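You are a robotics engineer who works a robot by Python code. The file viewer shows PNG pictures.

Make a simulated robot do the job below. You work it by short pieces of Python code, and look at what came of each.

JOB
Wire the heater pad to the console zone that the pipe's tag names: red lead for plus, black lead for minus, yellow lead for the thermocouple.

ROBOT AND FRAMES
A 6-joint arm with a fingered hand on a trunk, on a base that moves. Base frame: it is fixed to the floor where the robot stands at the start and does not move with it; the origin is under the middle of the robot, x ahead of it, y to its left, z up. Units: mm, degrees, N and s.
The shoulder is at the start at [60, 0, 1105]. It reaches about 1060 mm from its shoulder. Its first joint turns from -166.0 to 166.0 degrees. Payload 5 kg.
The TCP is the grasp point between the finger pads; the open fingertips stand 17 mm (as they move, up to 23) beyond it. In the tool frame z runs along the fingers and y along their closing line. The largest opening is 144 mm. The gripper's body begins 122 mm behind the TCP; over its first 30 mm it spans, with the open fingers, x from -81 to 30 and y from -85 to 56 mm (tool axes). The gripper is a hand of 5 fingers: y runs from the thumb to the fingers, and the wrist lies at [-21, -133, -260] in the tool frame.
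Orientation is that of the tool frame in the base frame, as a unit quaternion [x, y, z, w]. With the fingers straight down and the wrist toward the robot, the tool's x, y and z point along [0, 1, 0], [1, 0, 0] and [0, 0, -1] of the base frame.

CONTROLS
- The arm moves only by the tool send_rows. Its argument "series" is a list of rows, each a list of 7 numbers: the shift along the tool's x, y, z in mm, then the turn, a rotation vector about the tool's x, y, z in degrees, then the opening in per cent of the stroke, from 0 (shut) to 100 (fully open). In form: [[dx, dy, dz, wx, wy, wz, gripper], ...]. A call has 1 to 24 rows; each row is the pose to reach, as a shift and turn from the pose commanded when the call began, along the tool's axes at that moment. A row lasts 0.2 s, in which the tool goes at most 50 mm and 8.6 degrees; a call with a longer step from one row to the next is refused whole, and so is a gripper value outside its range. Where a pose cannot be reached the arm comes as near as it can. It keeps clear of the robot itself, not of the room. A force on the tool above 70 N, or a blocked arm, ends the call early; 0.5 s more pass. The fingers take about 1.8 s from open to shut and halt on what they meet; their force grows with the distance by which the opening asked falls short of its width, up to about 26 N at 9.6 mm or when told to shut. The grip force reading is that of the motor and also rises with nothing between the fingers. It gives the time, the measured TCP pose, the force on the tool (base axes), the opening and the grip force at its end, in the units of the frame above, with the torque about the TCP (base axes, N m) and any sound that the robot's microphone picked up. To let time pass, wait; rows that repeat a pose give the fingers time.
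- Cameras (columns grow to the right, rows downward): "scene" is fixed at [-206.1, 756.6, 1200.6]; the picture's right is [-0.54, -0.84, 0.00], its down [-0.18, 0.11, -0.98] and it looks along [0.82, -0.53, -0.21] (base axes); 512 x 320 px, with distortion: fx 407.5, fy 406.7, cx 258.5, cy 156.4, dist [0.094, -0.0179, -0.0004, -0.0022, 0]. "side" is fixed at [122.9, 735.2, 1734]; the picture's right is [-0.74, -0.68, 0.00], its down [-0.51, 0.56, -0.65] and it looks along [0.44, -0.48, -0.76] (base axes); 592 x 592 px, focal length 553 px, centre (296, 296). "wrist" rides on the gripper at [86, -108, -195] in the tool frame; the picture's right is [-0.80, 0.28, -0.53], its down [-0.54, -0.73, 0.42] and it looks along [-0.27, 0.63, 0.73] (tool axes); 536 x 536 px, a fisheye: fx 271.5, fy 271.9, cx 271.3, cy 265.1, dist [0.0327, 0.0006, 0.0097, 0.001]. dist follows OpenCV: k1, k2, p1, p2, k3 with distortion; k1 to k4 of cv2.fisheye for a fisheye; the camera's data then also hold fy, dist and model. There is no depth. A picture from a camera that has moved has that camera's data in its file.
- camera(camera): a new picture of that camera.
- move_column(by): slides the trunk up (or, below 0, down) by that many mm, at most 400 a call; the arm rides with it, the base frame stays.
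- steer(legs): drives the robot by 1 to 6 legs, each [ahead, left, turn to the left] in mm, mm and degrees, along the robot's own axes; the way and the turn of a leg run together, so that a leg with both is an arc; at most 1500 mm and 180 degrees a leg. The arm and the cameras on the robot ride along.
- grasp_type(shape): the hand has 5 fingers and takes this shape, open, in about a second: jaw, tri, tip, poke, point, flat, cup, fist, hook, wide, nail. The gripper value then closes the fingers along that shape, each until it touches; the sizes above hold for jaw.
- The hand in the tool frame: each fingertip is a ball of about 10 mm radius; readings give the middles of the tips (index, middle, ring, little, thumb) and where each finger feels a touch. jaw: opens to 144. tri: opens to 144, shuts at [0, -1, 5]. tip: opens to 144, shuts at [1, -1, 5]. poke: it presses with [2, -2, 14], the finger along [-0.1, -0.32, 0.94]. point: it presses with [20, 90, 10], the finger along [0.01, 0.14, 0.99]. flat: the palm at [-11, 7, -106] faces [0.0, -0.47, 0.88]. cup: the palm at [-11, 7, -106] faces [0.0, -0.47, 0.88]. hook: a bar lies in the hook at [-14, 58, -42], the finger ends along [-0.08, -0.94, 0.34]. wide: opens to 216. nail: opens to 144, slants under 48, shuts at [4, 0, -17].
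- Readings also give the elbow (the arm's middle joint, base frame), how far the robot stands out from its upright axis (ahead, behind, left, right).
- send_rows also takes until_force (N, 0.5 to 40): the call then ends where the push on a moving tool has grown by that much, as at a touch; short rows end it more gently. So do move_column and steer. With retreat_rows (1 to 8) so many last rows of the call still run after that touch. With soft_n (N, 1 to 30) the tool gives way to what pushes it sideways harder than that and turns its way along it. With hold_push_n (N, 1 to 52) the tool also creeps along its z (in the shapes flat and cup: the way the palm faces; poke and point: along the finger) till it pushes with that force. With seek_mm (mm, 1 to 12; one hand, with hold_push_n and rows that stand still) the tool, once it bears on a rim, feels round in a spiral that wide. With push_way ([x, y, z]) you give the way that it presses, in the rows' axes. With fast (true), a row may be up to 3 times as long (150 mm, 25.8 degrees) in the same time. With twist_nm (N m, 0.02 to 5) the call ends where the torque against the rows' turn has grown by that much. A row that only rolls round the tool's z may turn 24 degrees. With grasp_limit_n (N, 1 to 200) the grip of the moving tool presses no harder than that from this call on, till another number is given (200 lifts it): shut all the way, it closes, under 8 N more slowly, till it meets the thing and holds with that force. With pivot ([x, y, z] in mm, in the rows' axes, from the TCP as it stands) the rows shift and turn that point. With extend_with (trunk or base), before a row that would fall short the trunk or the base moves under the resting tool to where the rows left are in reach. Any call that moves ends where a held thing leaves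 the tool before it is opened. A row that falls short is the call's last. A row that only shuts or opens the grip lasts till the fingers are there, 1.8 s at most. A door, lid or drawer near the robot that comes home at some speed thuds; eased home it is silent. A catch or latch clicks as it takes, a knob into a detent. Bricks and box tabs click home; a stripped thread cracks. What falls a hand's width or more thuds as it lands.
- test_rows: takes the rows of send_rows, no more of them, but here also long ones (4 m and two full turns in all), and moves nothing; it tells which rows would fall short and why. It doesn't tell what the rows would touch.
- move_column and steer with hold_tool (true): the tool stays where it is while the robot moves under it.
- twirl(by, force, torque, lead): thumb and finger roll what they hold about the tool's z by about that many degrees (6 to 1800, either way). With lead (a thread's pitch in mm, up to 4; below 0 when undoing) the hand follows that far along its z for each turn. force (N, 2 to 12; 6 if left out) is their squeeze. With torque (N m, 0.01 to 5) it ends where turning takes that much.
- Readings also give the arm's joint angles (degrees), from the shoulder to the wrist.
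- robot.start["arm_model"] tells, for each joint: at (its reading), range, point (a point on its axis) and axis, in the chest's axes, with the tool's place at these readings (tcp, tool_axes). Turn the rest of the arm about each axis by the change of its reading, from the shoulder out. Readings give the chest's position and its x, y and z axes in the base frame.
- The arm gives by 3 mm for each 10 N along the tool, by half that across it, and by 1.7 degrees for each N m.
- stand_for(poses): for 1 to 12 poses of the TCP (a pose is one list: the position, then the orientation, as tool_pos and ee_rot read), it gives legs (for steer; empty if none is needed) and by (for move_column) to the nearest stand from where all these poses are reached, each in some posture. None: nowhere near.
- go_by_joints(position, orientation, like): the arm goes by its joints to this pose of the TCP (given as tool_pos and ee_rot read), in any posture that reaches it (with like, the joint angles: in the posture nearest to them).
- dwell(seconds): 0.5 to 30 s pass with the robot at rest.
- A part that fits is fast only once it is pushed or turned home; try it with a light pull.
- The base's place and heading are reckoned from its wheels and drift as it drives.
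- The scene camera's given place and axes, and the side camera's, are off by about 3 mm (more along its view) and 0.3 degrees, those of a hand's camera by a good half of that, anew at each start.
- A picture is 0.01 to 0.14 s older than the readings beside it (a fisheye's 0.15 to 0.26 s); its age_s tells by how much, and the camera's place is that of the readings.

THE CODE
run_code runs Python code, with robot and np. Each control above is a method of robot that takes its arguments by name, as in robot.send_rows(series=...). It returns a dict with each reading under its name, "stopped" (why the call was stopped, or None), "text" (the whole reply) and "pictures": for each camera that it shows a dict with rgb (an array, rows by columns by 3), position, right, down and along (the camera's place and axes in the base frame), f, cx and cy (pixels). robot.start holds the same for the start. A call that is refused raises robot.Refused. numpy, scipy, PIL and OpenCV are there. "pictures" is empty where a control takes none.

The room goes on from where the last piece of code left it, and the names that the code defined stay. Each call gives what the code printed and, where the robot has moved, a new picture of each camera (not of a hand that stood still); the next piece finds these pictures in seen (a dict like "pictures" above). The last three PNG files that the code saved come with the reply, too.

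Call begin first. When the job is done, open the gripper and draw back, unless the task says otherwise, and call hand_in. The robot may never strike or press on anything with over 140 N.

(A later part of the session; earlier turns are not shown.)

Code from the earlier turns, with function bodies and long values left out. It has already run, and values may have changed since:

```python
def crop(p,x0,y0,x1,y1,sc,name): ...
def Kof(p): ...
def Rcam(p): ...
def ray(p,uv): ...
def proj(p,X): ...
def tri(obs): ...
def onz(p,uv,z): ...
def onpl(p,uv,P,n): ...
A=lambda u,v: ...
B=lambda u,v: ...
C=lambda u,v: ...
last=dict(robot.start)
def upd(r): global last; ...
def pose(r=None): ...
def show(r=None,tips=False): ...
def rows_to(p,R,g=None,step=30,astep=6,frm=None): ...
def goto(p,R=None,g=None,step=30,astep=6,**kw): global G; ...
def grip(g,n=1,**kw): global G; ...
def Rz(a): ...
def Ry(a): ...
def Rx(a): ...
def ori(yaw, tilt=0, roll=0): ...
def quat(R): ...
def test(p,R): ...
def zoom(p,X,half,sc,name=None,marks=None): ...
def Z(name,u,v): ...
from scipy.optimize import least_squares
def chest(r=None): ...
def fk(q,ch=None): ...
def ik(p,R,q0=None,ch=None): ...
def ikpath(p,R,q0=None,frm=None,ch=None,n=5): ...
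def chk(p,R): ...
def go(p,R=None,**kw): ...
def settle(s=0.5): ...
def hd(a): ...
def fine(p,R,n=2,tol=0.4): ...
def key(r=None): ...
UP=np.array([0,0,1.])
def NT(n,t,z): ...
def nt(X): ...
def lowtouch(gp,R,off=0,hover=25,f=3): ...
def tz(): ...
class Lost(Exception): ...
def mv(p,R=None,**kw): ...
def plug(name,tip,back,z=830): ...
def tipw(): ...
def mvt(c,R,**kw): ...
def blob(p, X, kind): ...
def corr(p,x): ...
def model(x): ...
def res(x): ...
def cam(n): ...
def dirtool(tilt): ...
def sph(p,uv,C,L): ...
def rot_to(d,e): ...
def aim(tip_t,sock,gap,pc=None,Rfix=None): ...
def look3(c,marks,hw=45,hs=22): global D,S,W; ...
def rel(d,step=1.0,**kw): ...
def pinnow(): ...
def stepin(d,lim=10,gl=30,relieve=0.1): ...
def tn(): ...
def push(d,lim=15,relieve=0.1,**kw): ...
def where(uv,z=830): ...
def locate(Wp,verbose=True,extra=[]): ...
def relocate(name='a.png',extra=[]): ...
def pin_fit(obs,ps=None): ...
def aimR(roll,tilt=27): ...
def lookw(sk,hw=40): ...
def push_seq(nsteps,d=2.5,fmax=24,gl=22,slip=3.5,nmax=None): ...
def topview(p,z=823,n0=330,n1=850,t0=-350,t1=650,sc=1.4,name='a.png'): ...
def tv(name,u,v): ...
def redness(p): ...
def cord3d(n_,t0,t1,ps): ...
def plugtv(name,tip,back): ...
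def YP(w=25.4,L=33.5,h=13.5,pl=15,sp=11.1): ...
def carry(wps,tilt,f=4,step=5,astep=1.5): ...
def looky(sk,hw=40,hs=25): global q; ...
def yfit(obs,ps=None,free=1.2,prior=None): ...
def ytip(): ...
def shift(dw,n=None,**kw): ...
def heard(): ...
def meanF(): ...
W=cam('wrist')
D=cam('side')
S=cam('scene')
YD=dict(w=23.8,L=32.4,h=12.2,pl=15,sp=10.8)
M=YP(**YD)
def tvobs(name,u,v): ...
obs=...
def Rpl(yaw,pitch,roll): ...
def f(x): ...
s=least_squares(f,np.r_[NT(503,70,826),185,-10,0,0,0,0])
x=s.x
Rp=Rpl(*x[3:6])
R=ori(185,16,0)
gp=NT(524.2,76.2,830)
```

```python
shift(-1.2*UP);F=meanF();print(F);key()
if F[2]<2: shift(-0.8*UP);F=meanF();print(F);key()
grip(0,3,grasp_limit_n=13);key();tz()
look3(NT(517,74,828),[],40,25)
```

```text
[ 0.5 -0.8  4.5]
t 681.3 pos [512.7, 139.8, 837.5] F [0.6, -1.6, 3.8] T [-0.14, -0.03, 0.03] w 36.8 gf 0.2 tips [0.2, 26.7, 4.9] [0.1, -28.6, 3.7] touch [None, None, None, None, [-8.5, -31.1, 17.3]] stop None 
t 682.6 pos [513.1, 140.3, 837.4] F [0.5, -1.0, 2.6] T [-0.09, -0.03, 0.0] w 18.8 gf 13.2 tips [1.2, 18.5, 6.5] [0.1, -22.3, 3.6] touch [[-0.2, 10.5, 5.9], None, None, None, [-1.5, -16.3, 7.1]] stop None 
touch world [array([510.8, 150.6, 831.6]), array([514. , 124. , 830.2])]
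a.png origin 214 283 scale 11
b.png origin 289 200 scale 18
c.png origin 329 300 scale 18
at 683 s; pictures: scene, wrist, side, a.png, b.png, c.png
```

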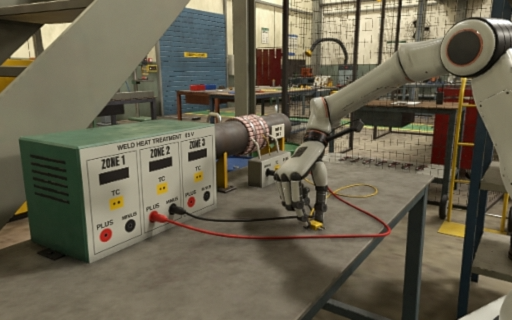

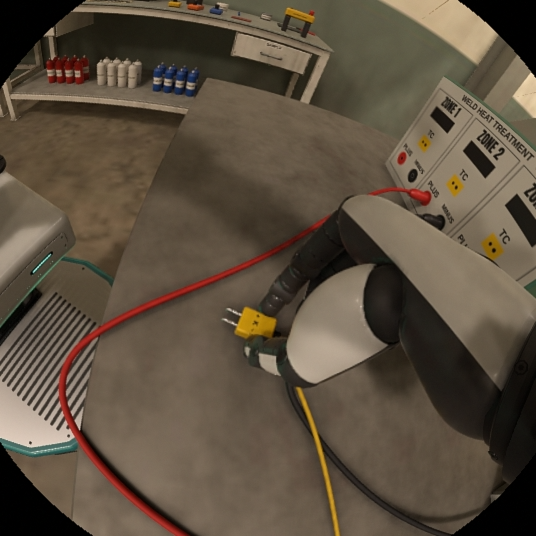

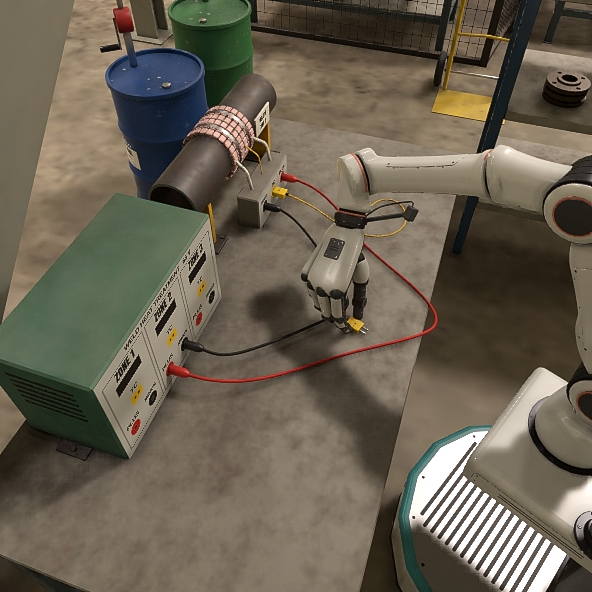

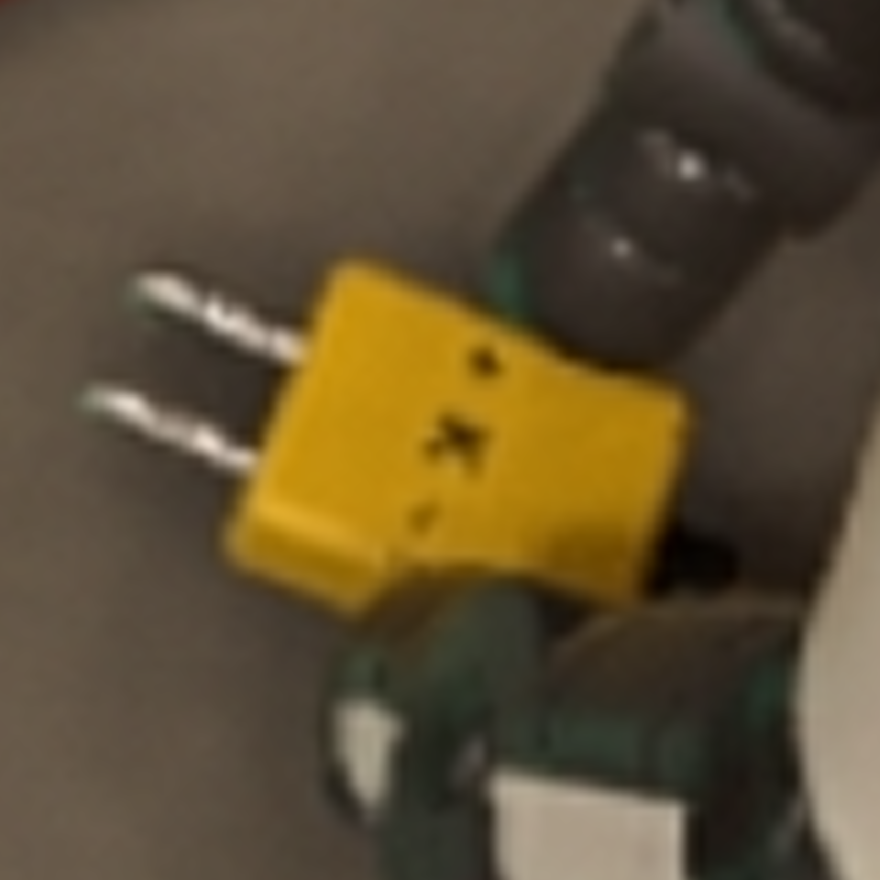

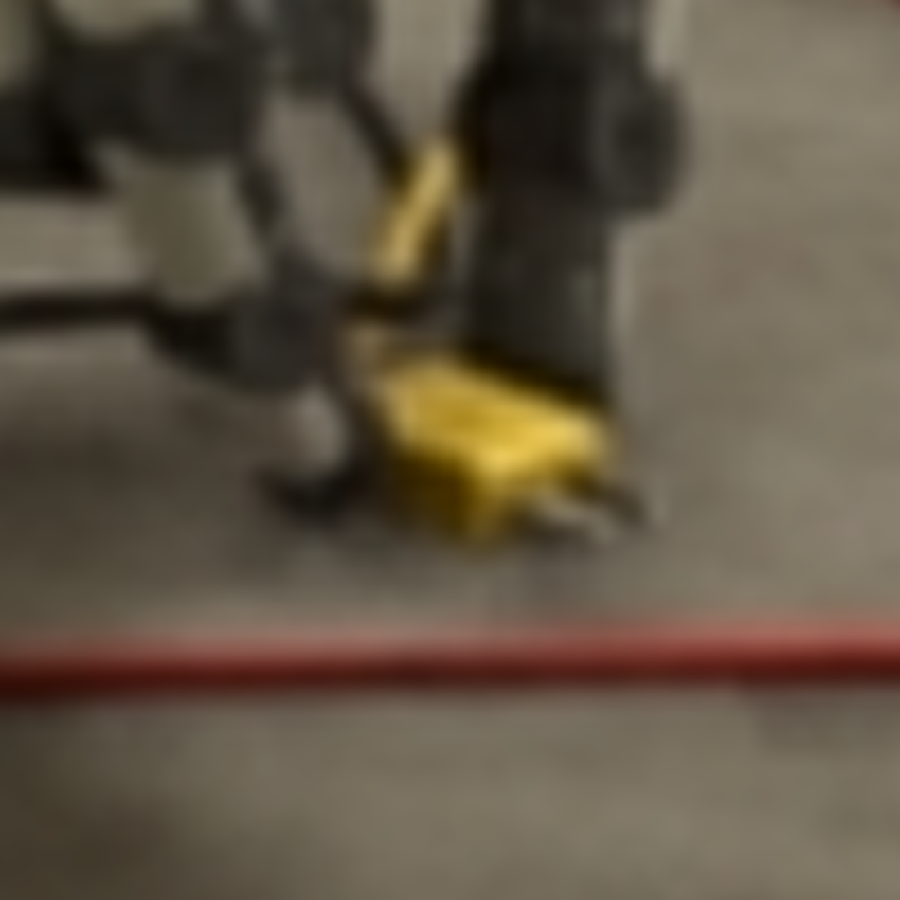

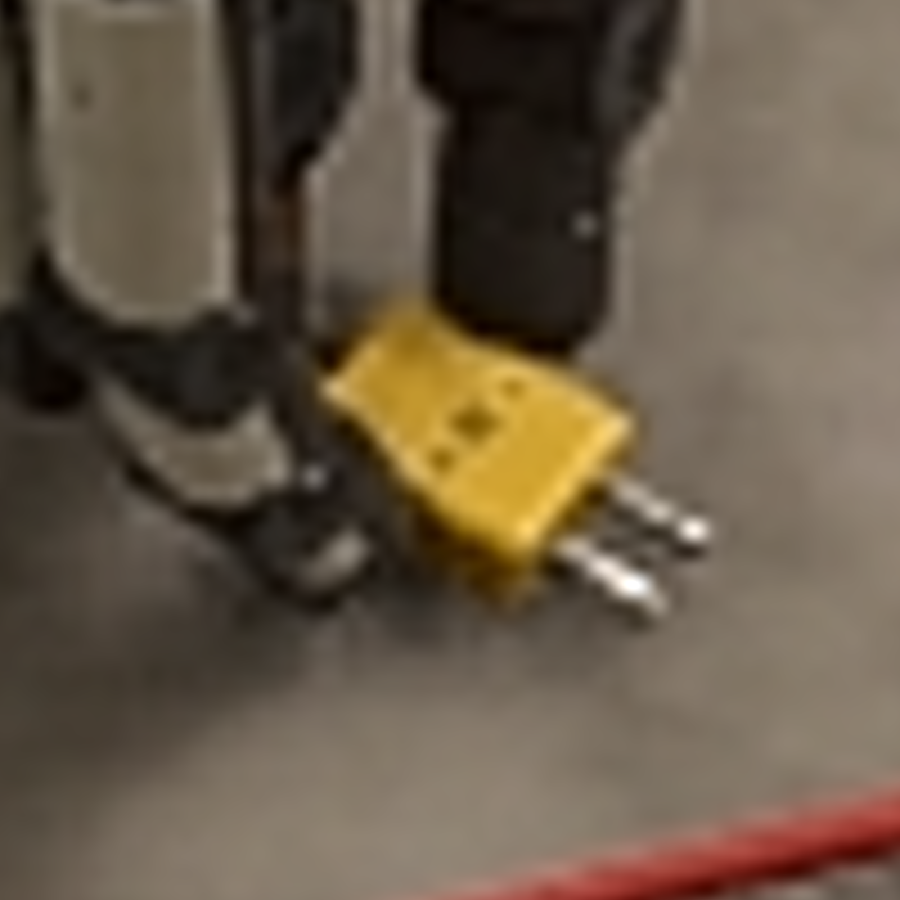

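```python
M=YP(**YD)
obs0=[('a.png','tfr',342,255),('a.png','tfl',252,503),('a.png','tbr',695,402),('a.png','bfl',220,552),('a.png','pr',125,287),('a.png','pl',78,397)]
def f(x):
    o=[];Rp=Rz(x[2]);c=np.r_[x[:2],820.5+YD['h']/2]
    for nme,k,u,v in obs0:
        p,uv=Z(nme,u,v);o+=list(proj(p,c+Rp@np.array(M[k]))-uv)
    return np.array(o)
s=least_squares(f,np.r_[NT(503,70,0)[:2],185]);print(nt(np.r_[s.x[:2],0]),s.x[2:],np.round(s.fun,1))
a,b=pose();x=s.x
YC=b.T@(np.r_[x[:2],820.5+YD['h']/2]-a);YR=b.T@Rz(x[2]);print(YC,np.round(YR,3))
rel(6*UP,step=1,grasp_limit_n=15);rel(14*UP,step=2);key()
carry([(165,(530,62,855)),(135,(542,40,858)),(110,(560,10,862))],16,step=4,astep=2)
look3(tipw()+8*hd(110),[],40,25)
```

```text
[503.2  71.8   0. ] [187.2] [-0.4 -0.  -0.6  0.3  0.6 -0.4 -0.2  0.6  0.3 -0.3  0.5 -0.2]
[19.6 -3.4 16.7] [[ 1.  -0.   0.3]
 [-0.  -1.  -0. ]
 [ 0.3 -0.  -1. ]]
t 686.2 pos [513.0, 138.9, 857.6] F [0.3, -0.7, -0.5] T [0.01, 0.0, -0.03] w 17.0 gf 6.3 tips [1.2, 19.2, 6.4] [0.3, -22.1, 5.3] touch [[0.6, 13.0, 5.8], None, None, None, [-0.4, -12.4, 6.4]] stop None 
pinch nt [529.6  61.2 856.3] F [ 0.9  0.1 -0.3] Tq [ 24.  21. -10.] gf 6.7 w 19.3 [1.2, 19.2, 6.4] [0.9, -22.0, 4.2] [] None
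  touch [[0.9, 12.3, 5.9], None, None, None, [0.9, -12.7, 4.8]]
pinch nt [542.4  39.7 855.5] F [-0.6 -0.6  0.1] Tq [-18.  -8. -20.] gf 6.6 w 19.9 [1.2, 19.2, 6.4] [0.9, -22.0, 4.2] [] None
  touch [[1.1, 11.4, 6.8], None, None, None, [0.8, -14.0, 5.5]]
pinch nt [559.1  10.7 861.8] F [ 0.  -0.1 -1.4] Tq [  3. -31.  20.] gf 7.1 w 17.0 [1.2, 19.2, 6.4] [0.4, -22.2, 3.9] [] None
  touch [[-0.6, 12.3, 6.2], None, None, None, [-0.3, -12.8, 7.2]]
a.png origin 215 282 scale 11
b.png origin 259 192 scale 18
c.png origin 299 311 scale 18
at 696 s; pictures: scene, wrist, side, a.png, b.png, c.png
```

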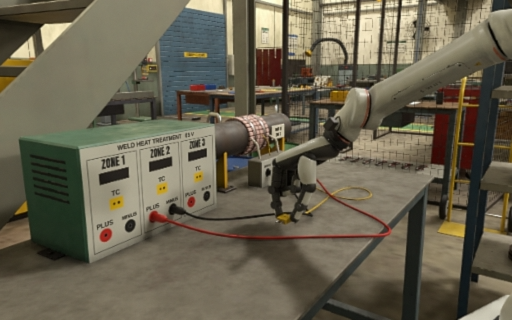

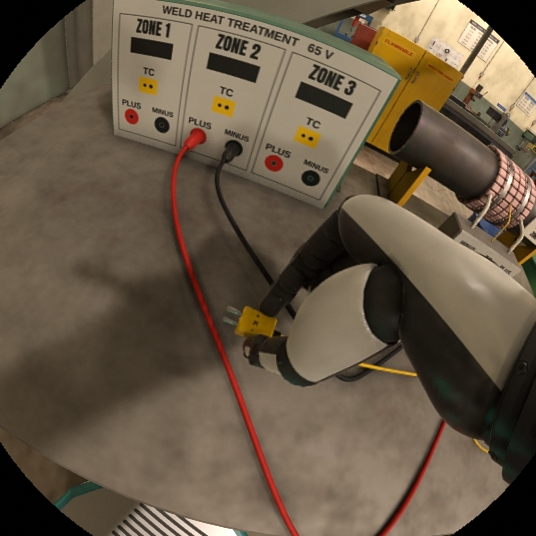

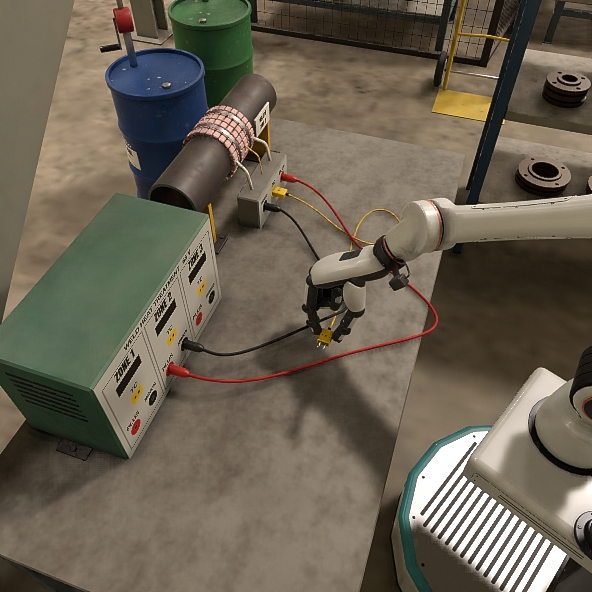

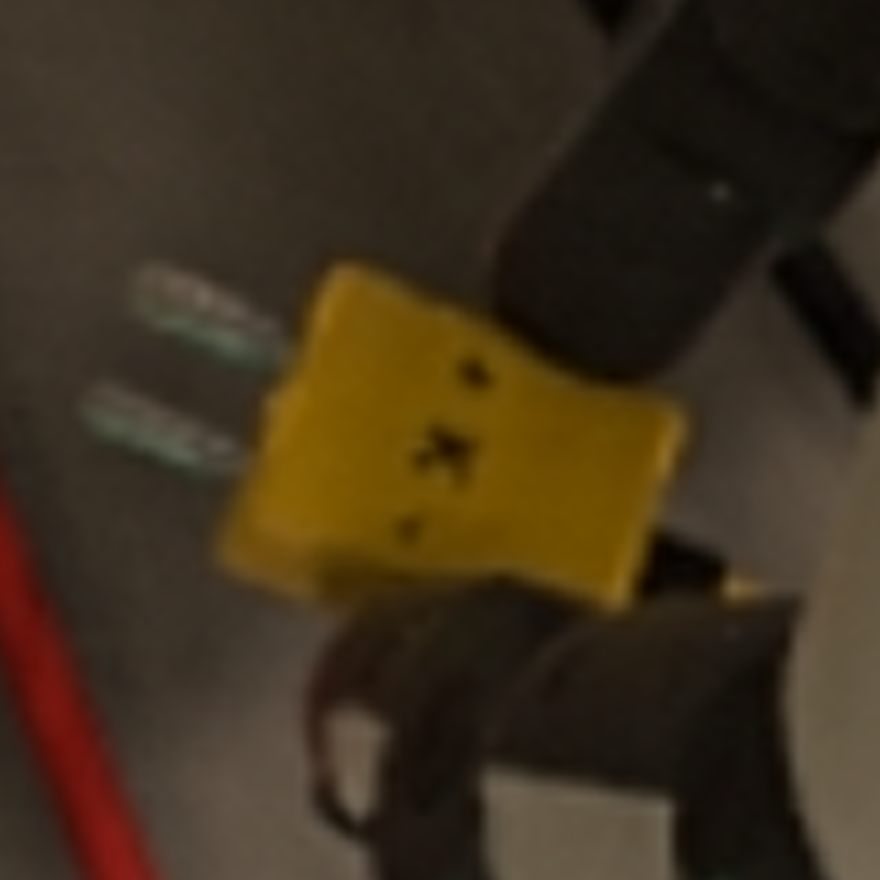

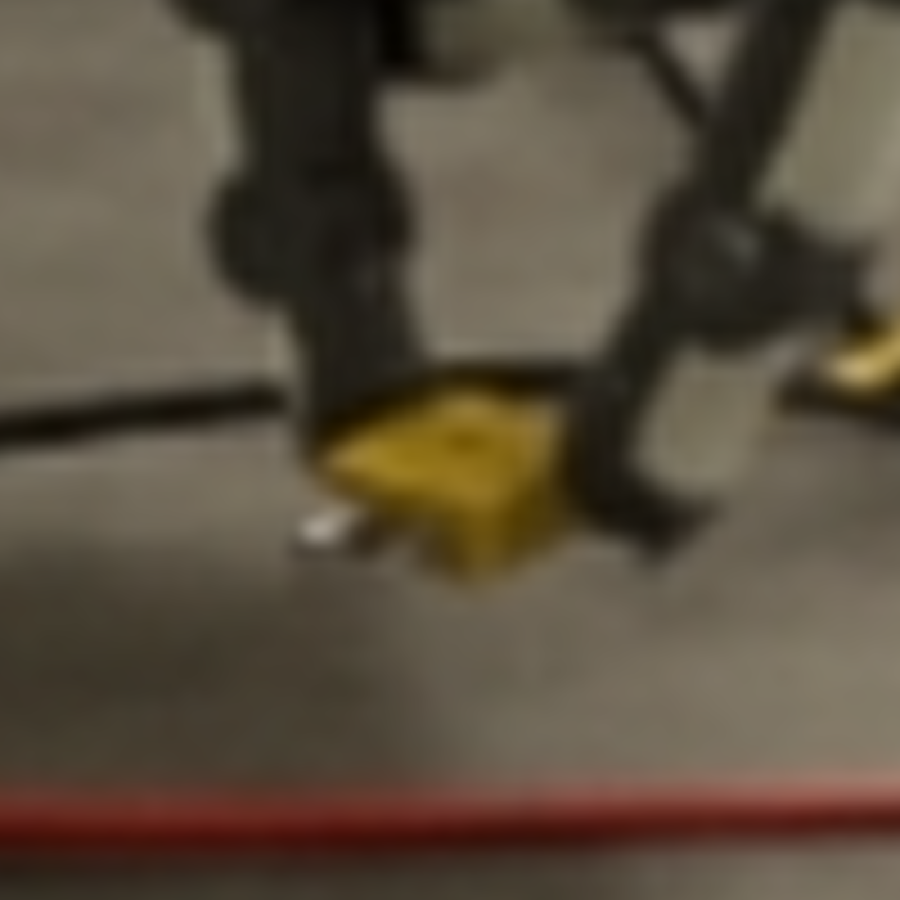

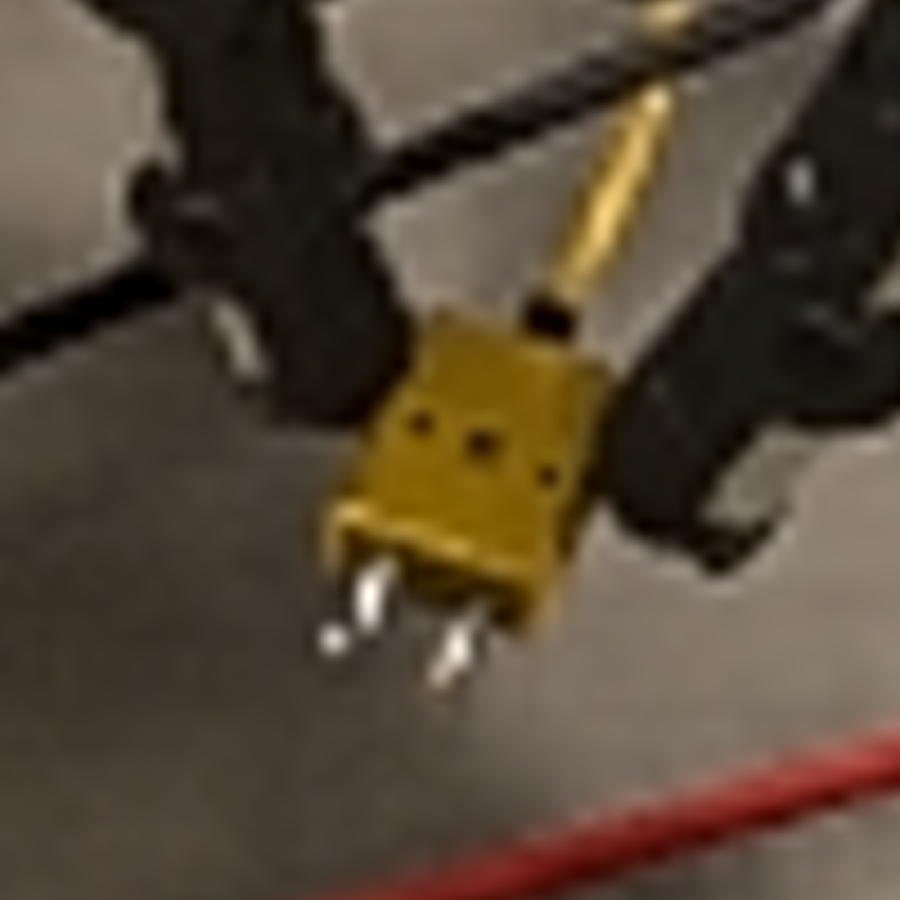

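```python
print(last['text'])
rel(-18*UP,step=2,until_force=2.5);key()
grip(0,3,grasp_limit_n=12);key()
look3(tipw()+8*hd(110),[],40,25)
```

```text
time_s: 695.7
tool_pos: [518.1, 211.5, 866.8]
ee_rot: [0.567, 0.811, 0.084, -0.115]
wrist_force: [0.0, 0.1, -1.4]
torque: [-0.01, 0.03, 0.02]
width: 17.0
grasp_force: 7.1
shape: tip
fingertips: [[1.2, 19.2, 6.4], [-11.9, -2.9, -84.4], [-35.5, -5.7, -93.2], [-51.5, -6.5, -100.1], [0.4, -22.2, 3.9]]
touch: [[-0.6, 12.3, 6.2], -, -, -, [-0.3, -12.8, 7.2]]
joint angles: [-12.1, -7.5, 0.0, 126.1, 28.9, 34.8, -39.4]
elbow: [53.6, -1.8, 1272.4]
joints allow a turn about the tool's z of: [0.0, -100.0]
trunk travel left (down, up): [-327.0, 263.0]
robot x, y, heading: [-1.2, 1.9, -0.0]
stands out: [597.0, 319.0, 319.0, 319.0]
chest position: [0.1, 0.4, 917.9]
chest axes: [[1.0, 0.0, -0.0005], [0.0, 1.0, -0.0007], [0.0005, 0.0007, 1.0]]
t 698.1 pos [518.1, 212.4, 849.6] F [1.2, -0.3, -0.3] T [-0.01, -0.02, -0.02] w 17.0 gf 6.6 tips [1.2, 19.2, 6.4] [0.4, -22.2, 3.9] touch [[0.4, 11.7, 6.4], None, None, None, [0.3, -13.3, 6.0]] stop None 
t 699.7 pos [519.3, 212.1, 849.5] F [-0.1, 0.6, 0.7] T [0.02, 0.0, 0.02] w 17.0 gf 5.4 tips [1.2, 19.2, 6.4] [1.7, -21.9, 4.8] touch [[1.1, 11.5, 6.2], None, None, None, [0.4, -13.1, 5.7]] stop None 
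a.png origin 216 280 scale 11
b.png origin 258 199 scale 18
c.png origin 298 316 scale 18
at 700 s; pictures: scene, wrist, side, a.png, b.png, c.png
```

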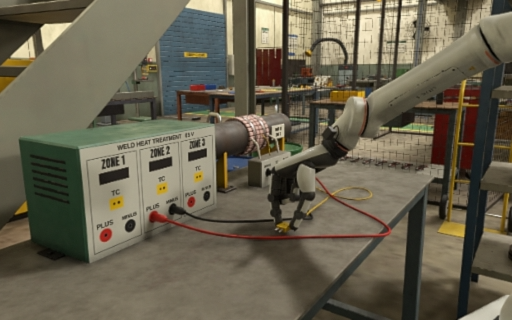

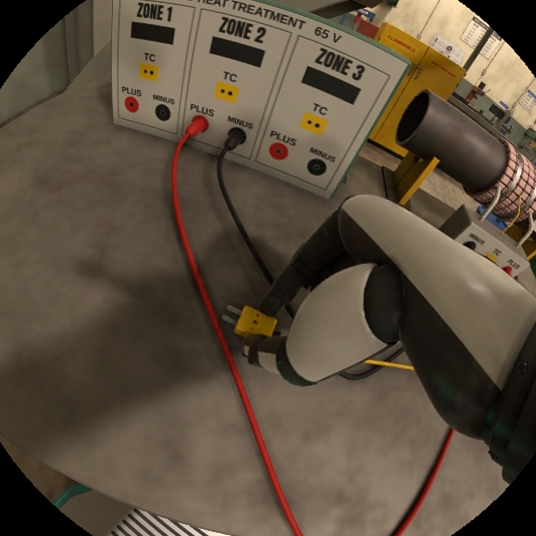

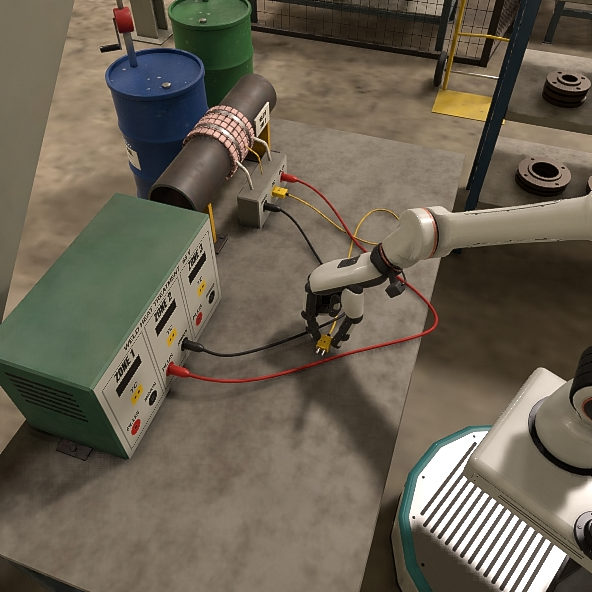

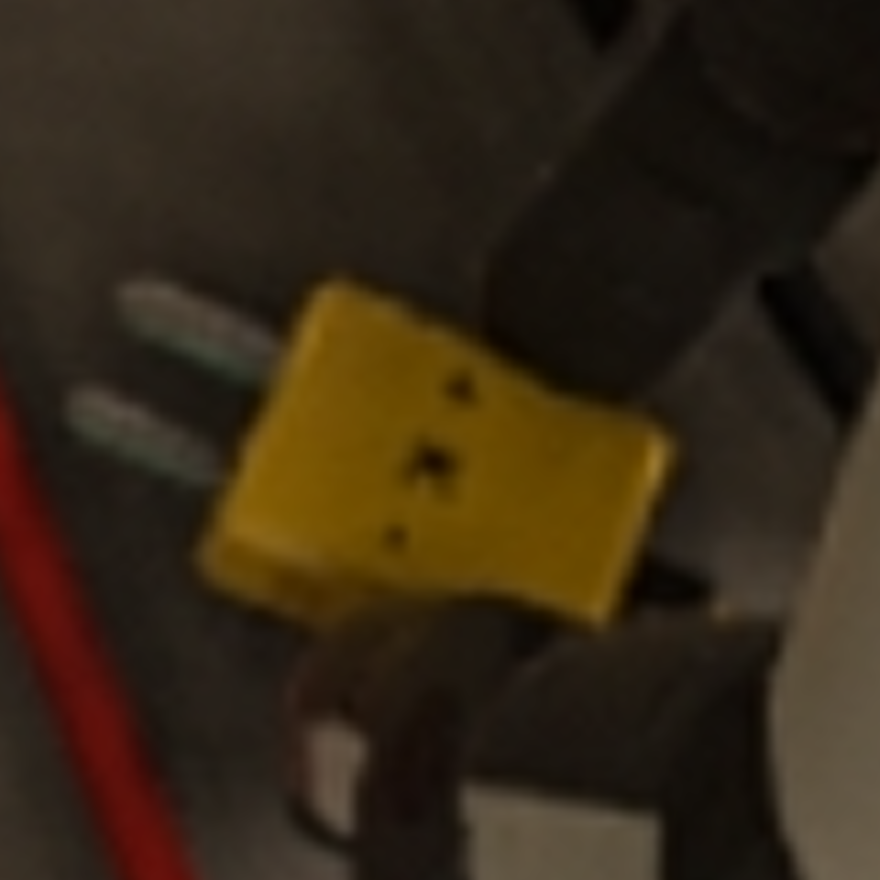

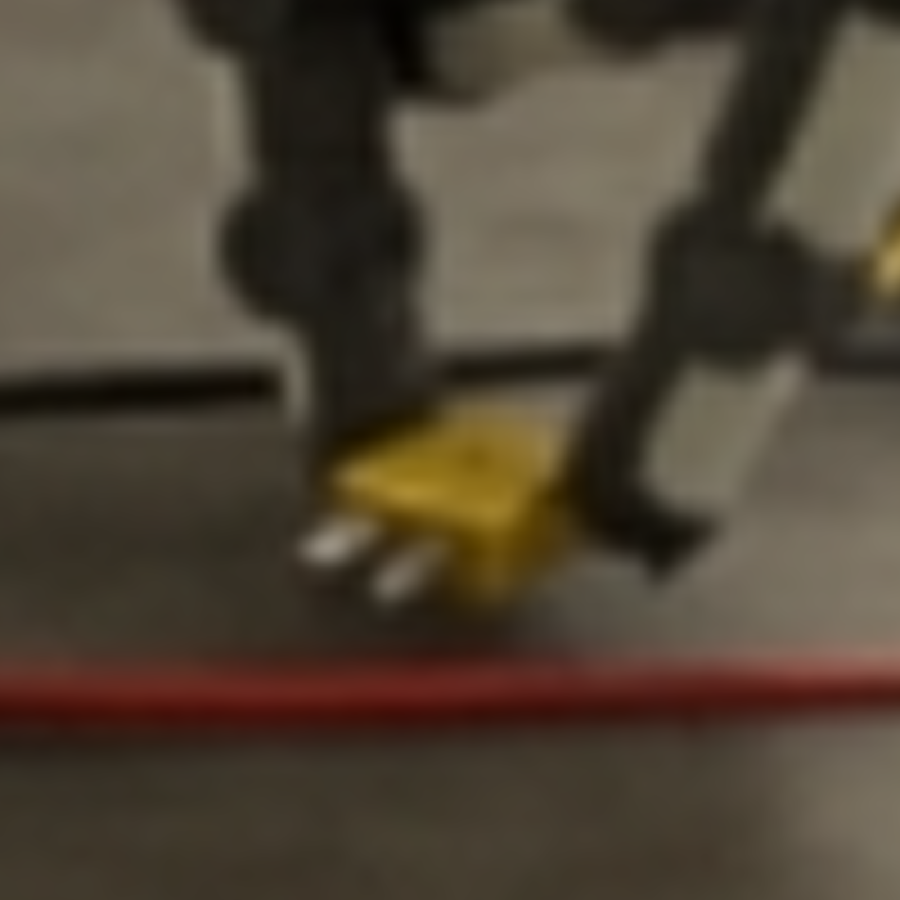

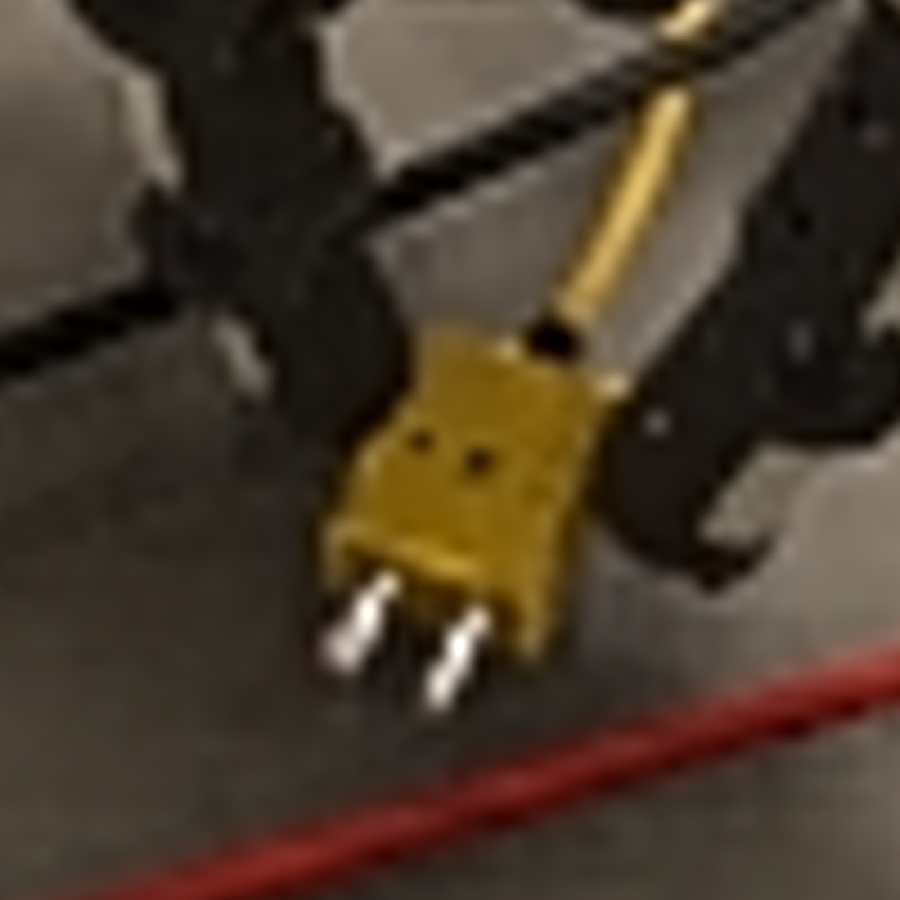

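```python
R=ori(110,14,0)
c=tipw();mvt(c,R,astep=1)
shift(-14*UP,n=16,until_force=2.5);key()
grip(23,2);key()
rel(3*UP,step=1);settle()
W=cam('wrist');D=cam('side');S=cam('scene')
look3(tipw()+8*hd(110)-6*UP,[],40,25);tn()
```

```text
t 704.1 pos [518.6, 213.4, 838.6] F [-0.1, 0.6, 0.2] T [0.01, -0.01, -0.01] w 18.3 gf 7.4 tips [1.2, 19.2, 6.4] [0.0, -21.3, 3.5] touch [[0.7, 11.8, 6.7], None, None, None, [-0.1, -13.3, 5.6]] stop stopped in row 15: the force on the tool changed by as much as was asked; the commanded pose now lies on the row's line, as far along as the tool got 
t 705.8 pos [518.6, 213.4, 838.7] F [-0.3, 0.1, -0.1] T [0.01, -0.02, 0.0] w 34.0 gf 0.0 tips [0.8, 27.4, 4.6] [0.5, -28.0, 3.5] touch None stop None 
a.png origin 213 282 scale 11
b.png origin 258 205 scale 18
c.png origin 298 321 scale 18
pinch nt [560.    8.6 836.4] F [ 0.   0.4 -0.4] Tq [-4.  9. 30.] gf 0.0 w 34.0 [0.8, 27.4, 4.6] [0.5, -28.0, 3.5] [] None
at 707 s; pictures: scene, wrist, side, a.png, b.png, c.png
```

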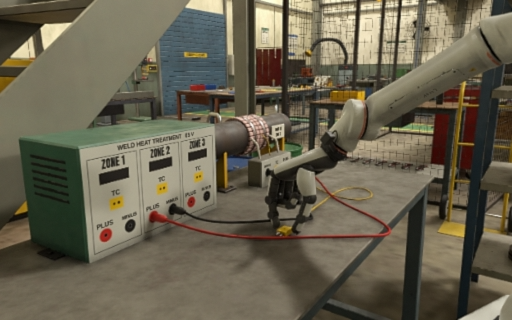

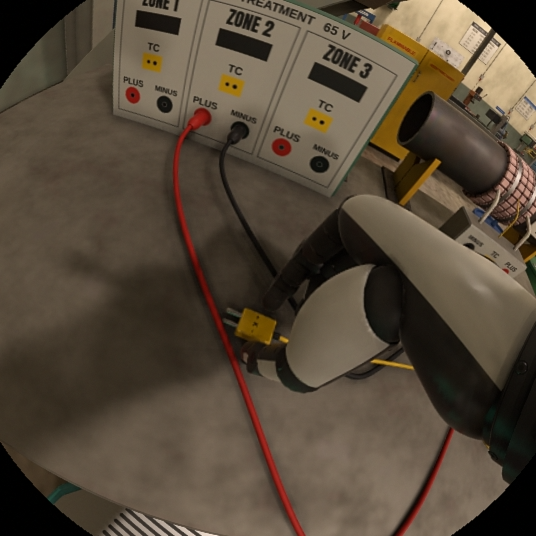

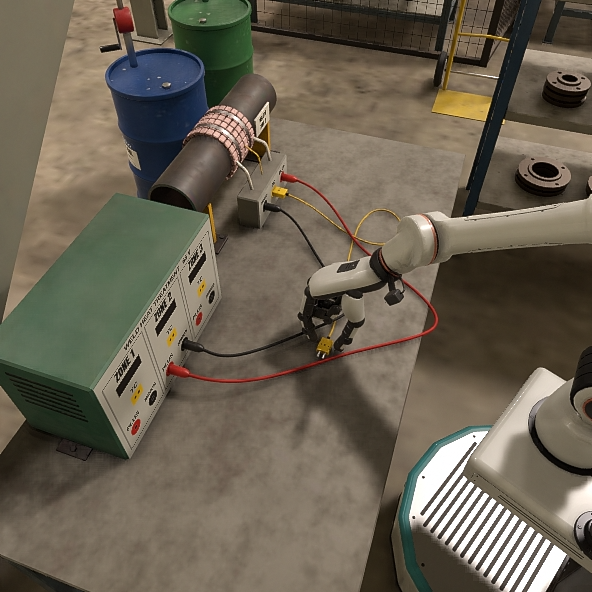

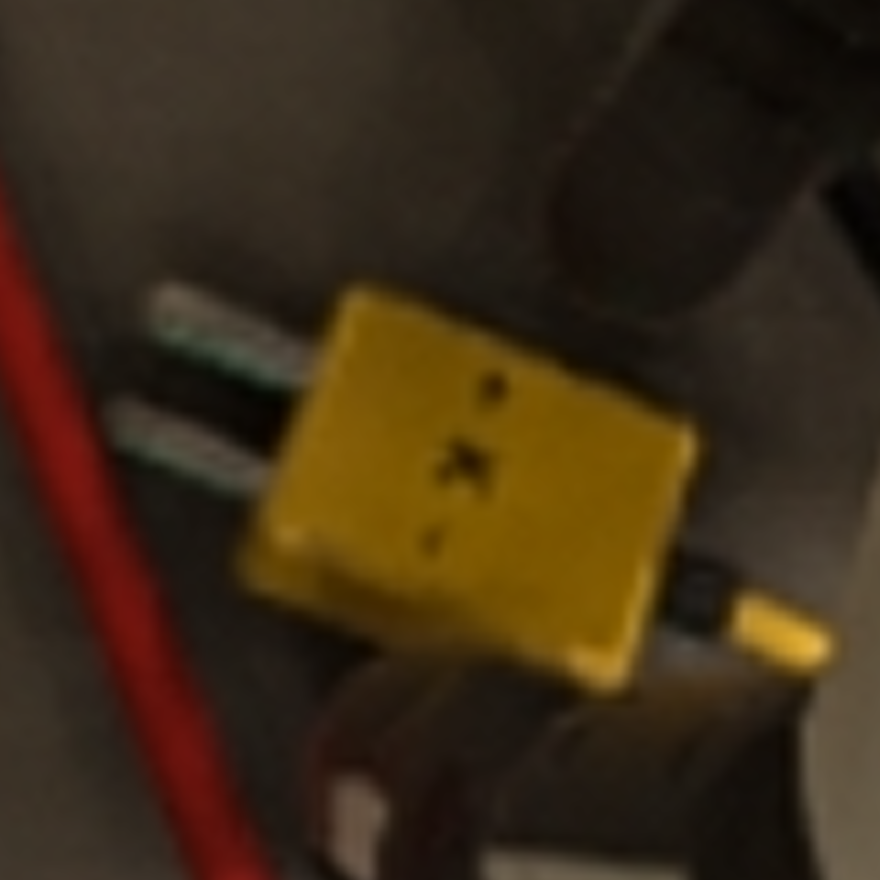

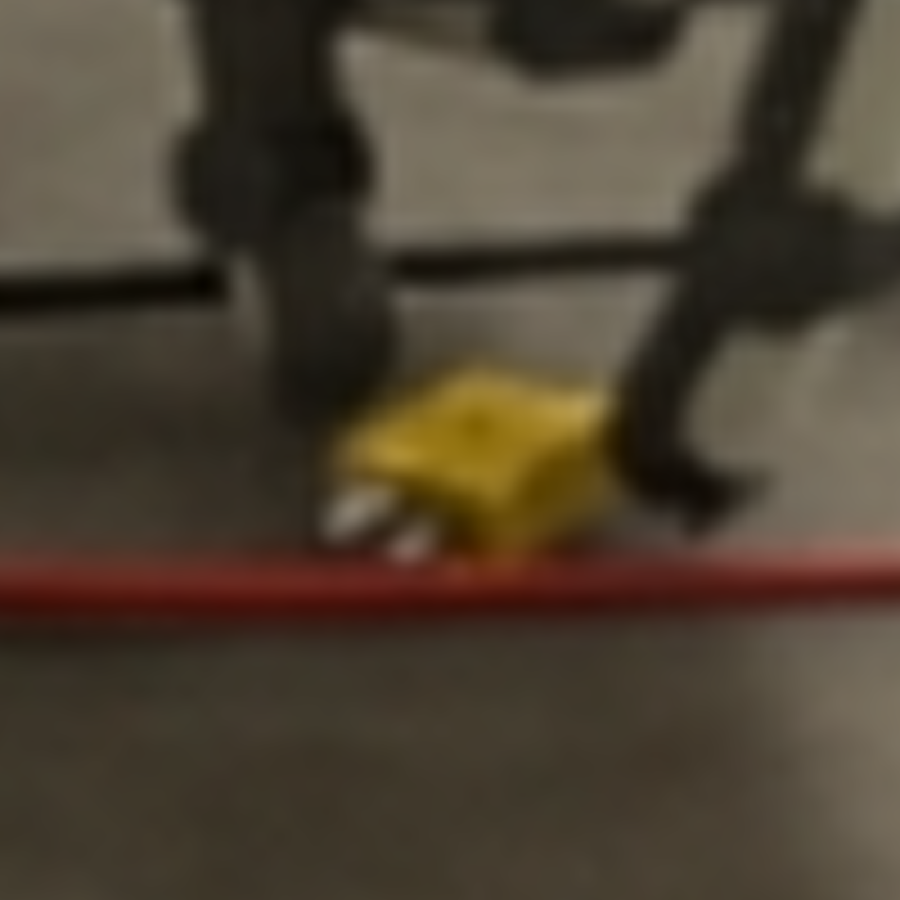

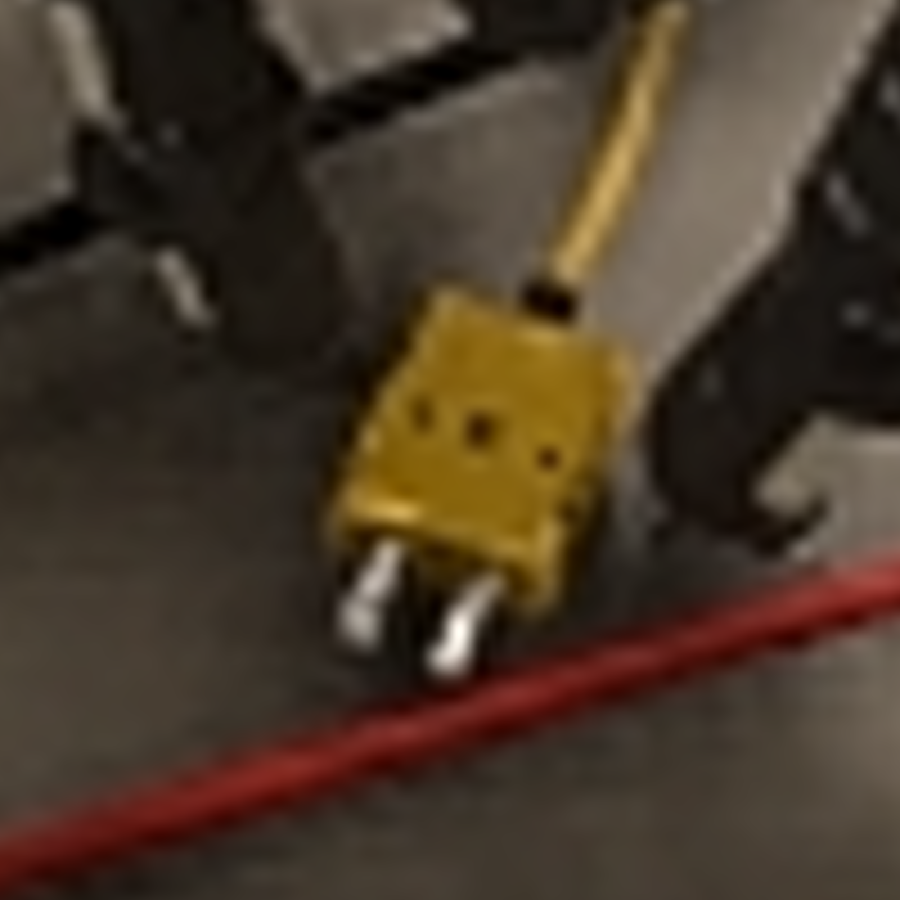

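```python
R=ori(110,13,0)
c=tipw()-0.8*R[:,1]*0;mvt(c,R,astep=1)
shift(-7*UP,n=14,until_force=2.5);F=meanF();print(F);key()
for i in range(3):
    if F[2]<1.3: shift(-0.5*UP);F=meanF();print(F)
key()
grip(0,3,grasp_limit_n=12);key();tz()
look3(tipw()+8*hd(110)-4*UP,[],40,25)
Wref=W
shift(4*UP,n=8);key();shift(10*UP,n=8);settle();key()
W=cam('wrist');zoom(W,tipw()+8*hd(110)-4*UP,40,11,'b.png')
```

```text
[0.5 0.2 0.1]
t 711.3 pos [518.2, 214.0, 837.3] F [0.4, -0.5, 0.5] T [0.03, 0.04, 0.04] w 34.2 gf 0.1 tips [0.8, 27.4, 4.6] [0.5, -28.0, 3.5] touch [None, None, None, None, [-7.2, -29.5, 17.0]] stop None 
[-0.8  0.3  2.2]
t 712.4 pos [518.8, 213.2, 836.7] F [-1.2, 0.8, 2.3] T [-0.02, 0.06, -0.03] w 34.2 gf 0.1 tips [0.8, 27.4, 4.6] [1.2, -28.1, 4.1] touch [None, None, None, None, [-6.4, -29.9, 17.7]] stop None 
t 713.5 pos [518.8, 212.9, 836.9] F [-1.2, -1.1, 2.0] T [-0.06, 0.06, -0.07] w 20.0 gf 11.9 tips [1.1, 20.0, 5.8] [0.0, -21.5, 4.0] touch [[-0.2, 13.4, 6.8], None, None, None, [-1.9, -14.8, 7.8]] stop None 
touch world [array([530.9, 218.7, 830.1]), array([504.8, 207.7, 829. ])]
a.png origin 214 281 scale 11
b.png origin 258 206 scale 18
c.png origin 298 322 scale 18
t 715.2 pos [518.4, 213.4, 841.0] F [0.6, -0.5, -0.3] T [0.0, -0.01, 0.05] w 21.9 gf 5.6 tips [1.3, 20.6, 5.0] [0.0, -21.5, 4.0] touch [[0.1, 13.5, 4.7], None, None, None, [0.1, -12.3, 4.8]] stop None 
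t 717.5 pos [518.3, 212.3, 850.2] F [-0.2, 0.0, -0.7] T [0.0, 0.0, -0.01] w 21.9 gf 5.3 tips [1.3, 20.6, 5.0] [0.0, -21.5, 4.0] touch [[-0.5, 13.1, 4.7], None, None, None, [0.2, -12.2, 5.0]] stop None 
b.png origin 214 282 scale 11
at 718 s; pictures: scene, wrist, side, a.png, c.png, b.png
```

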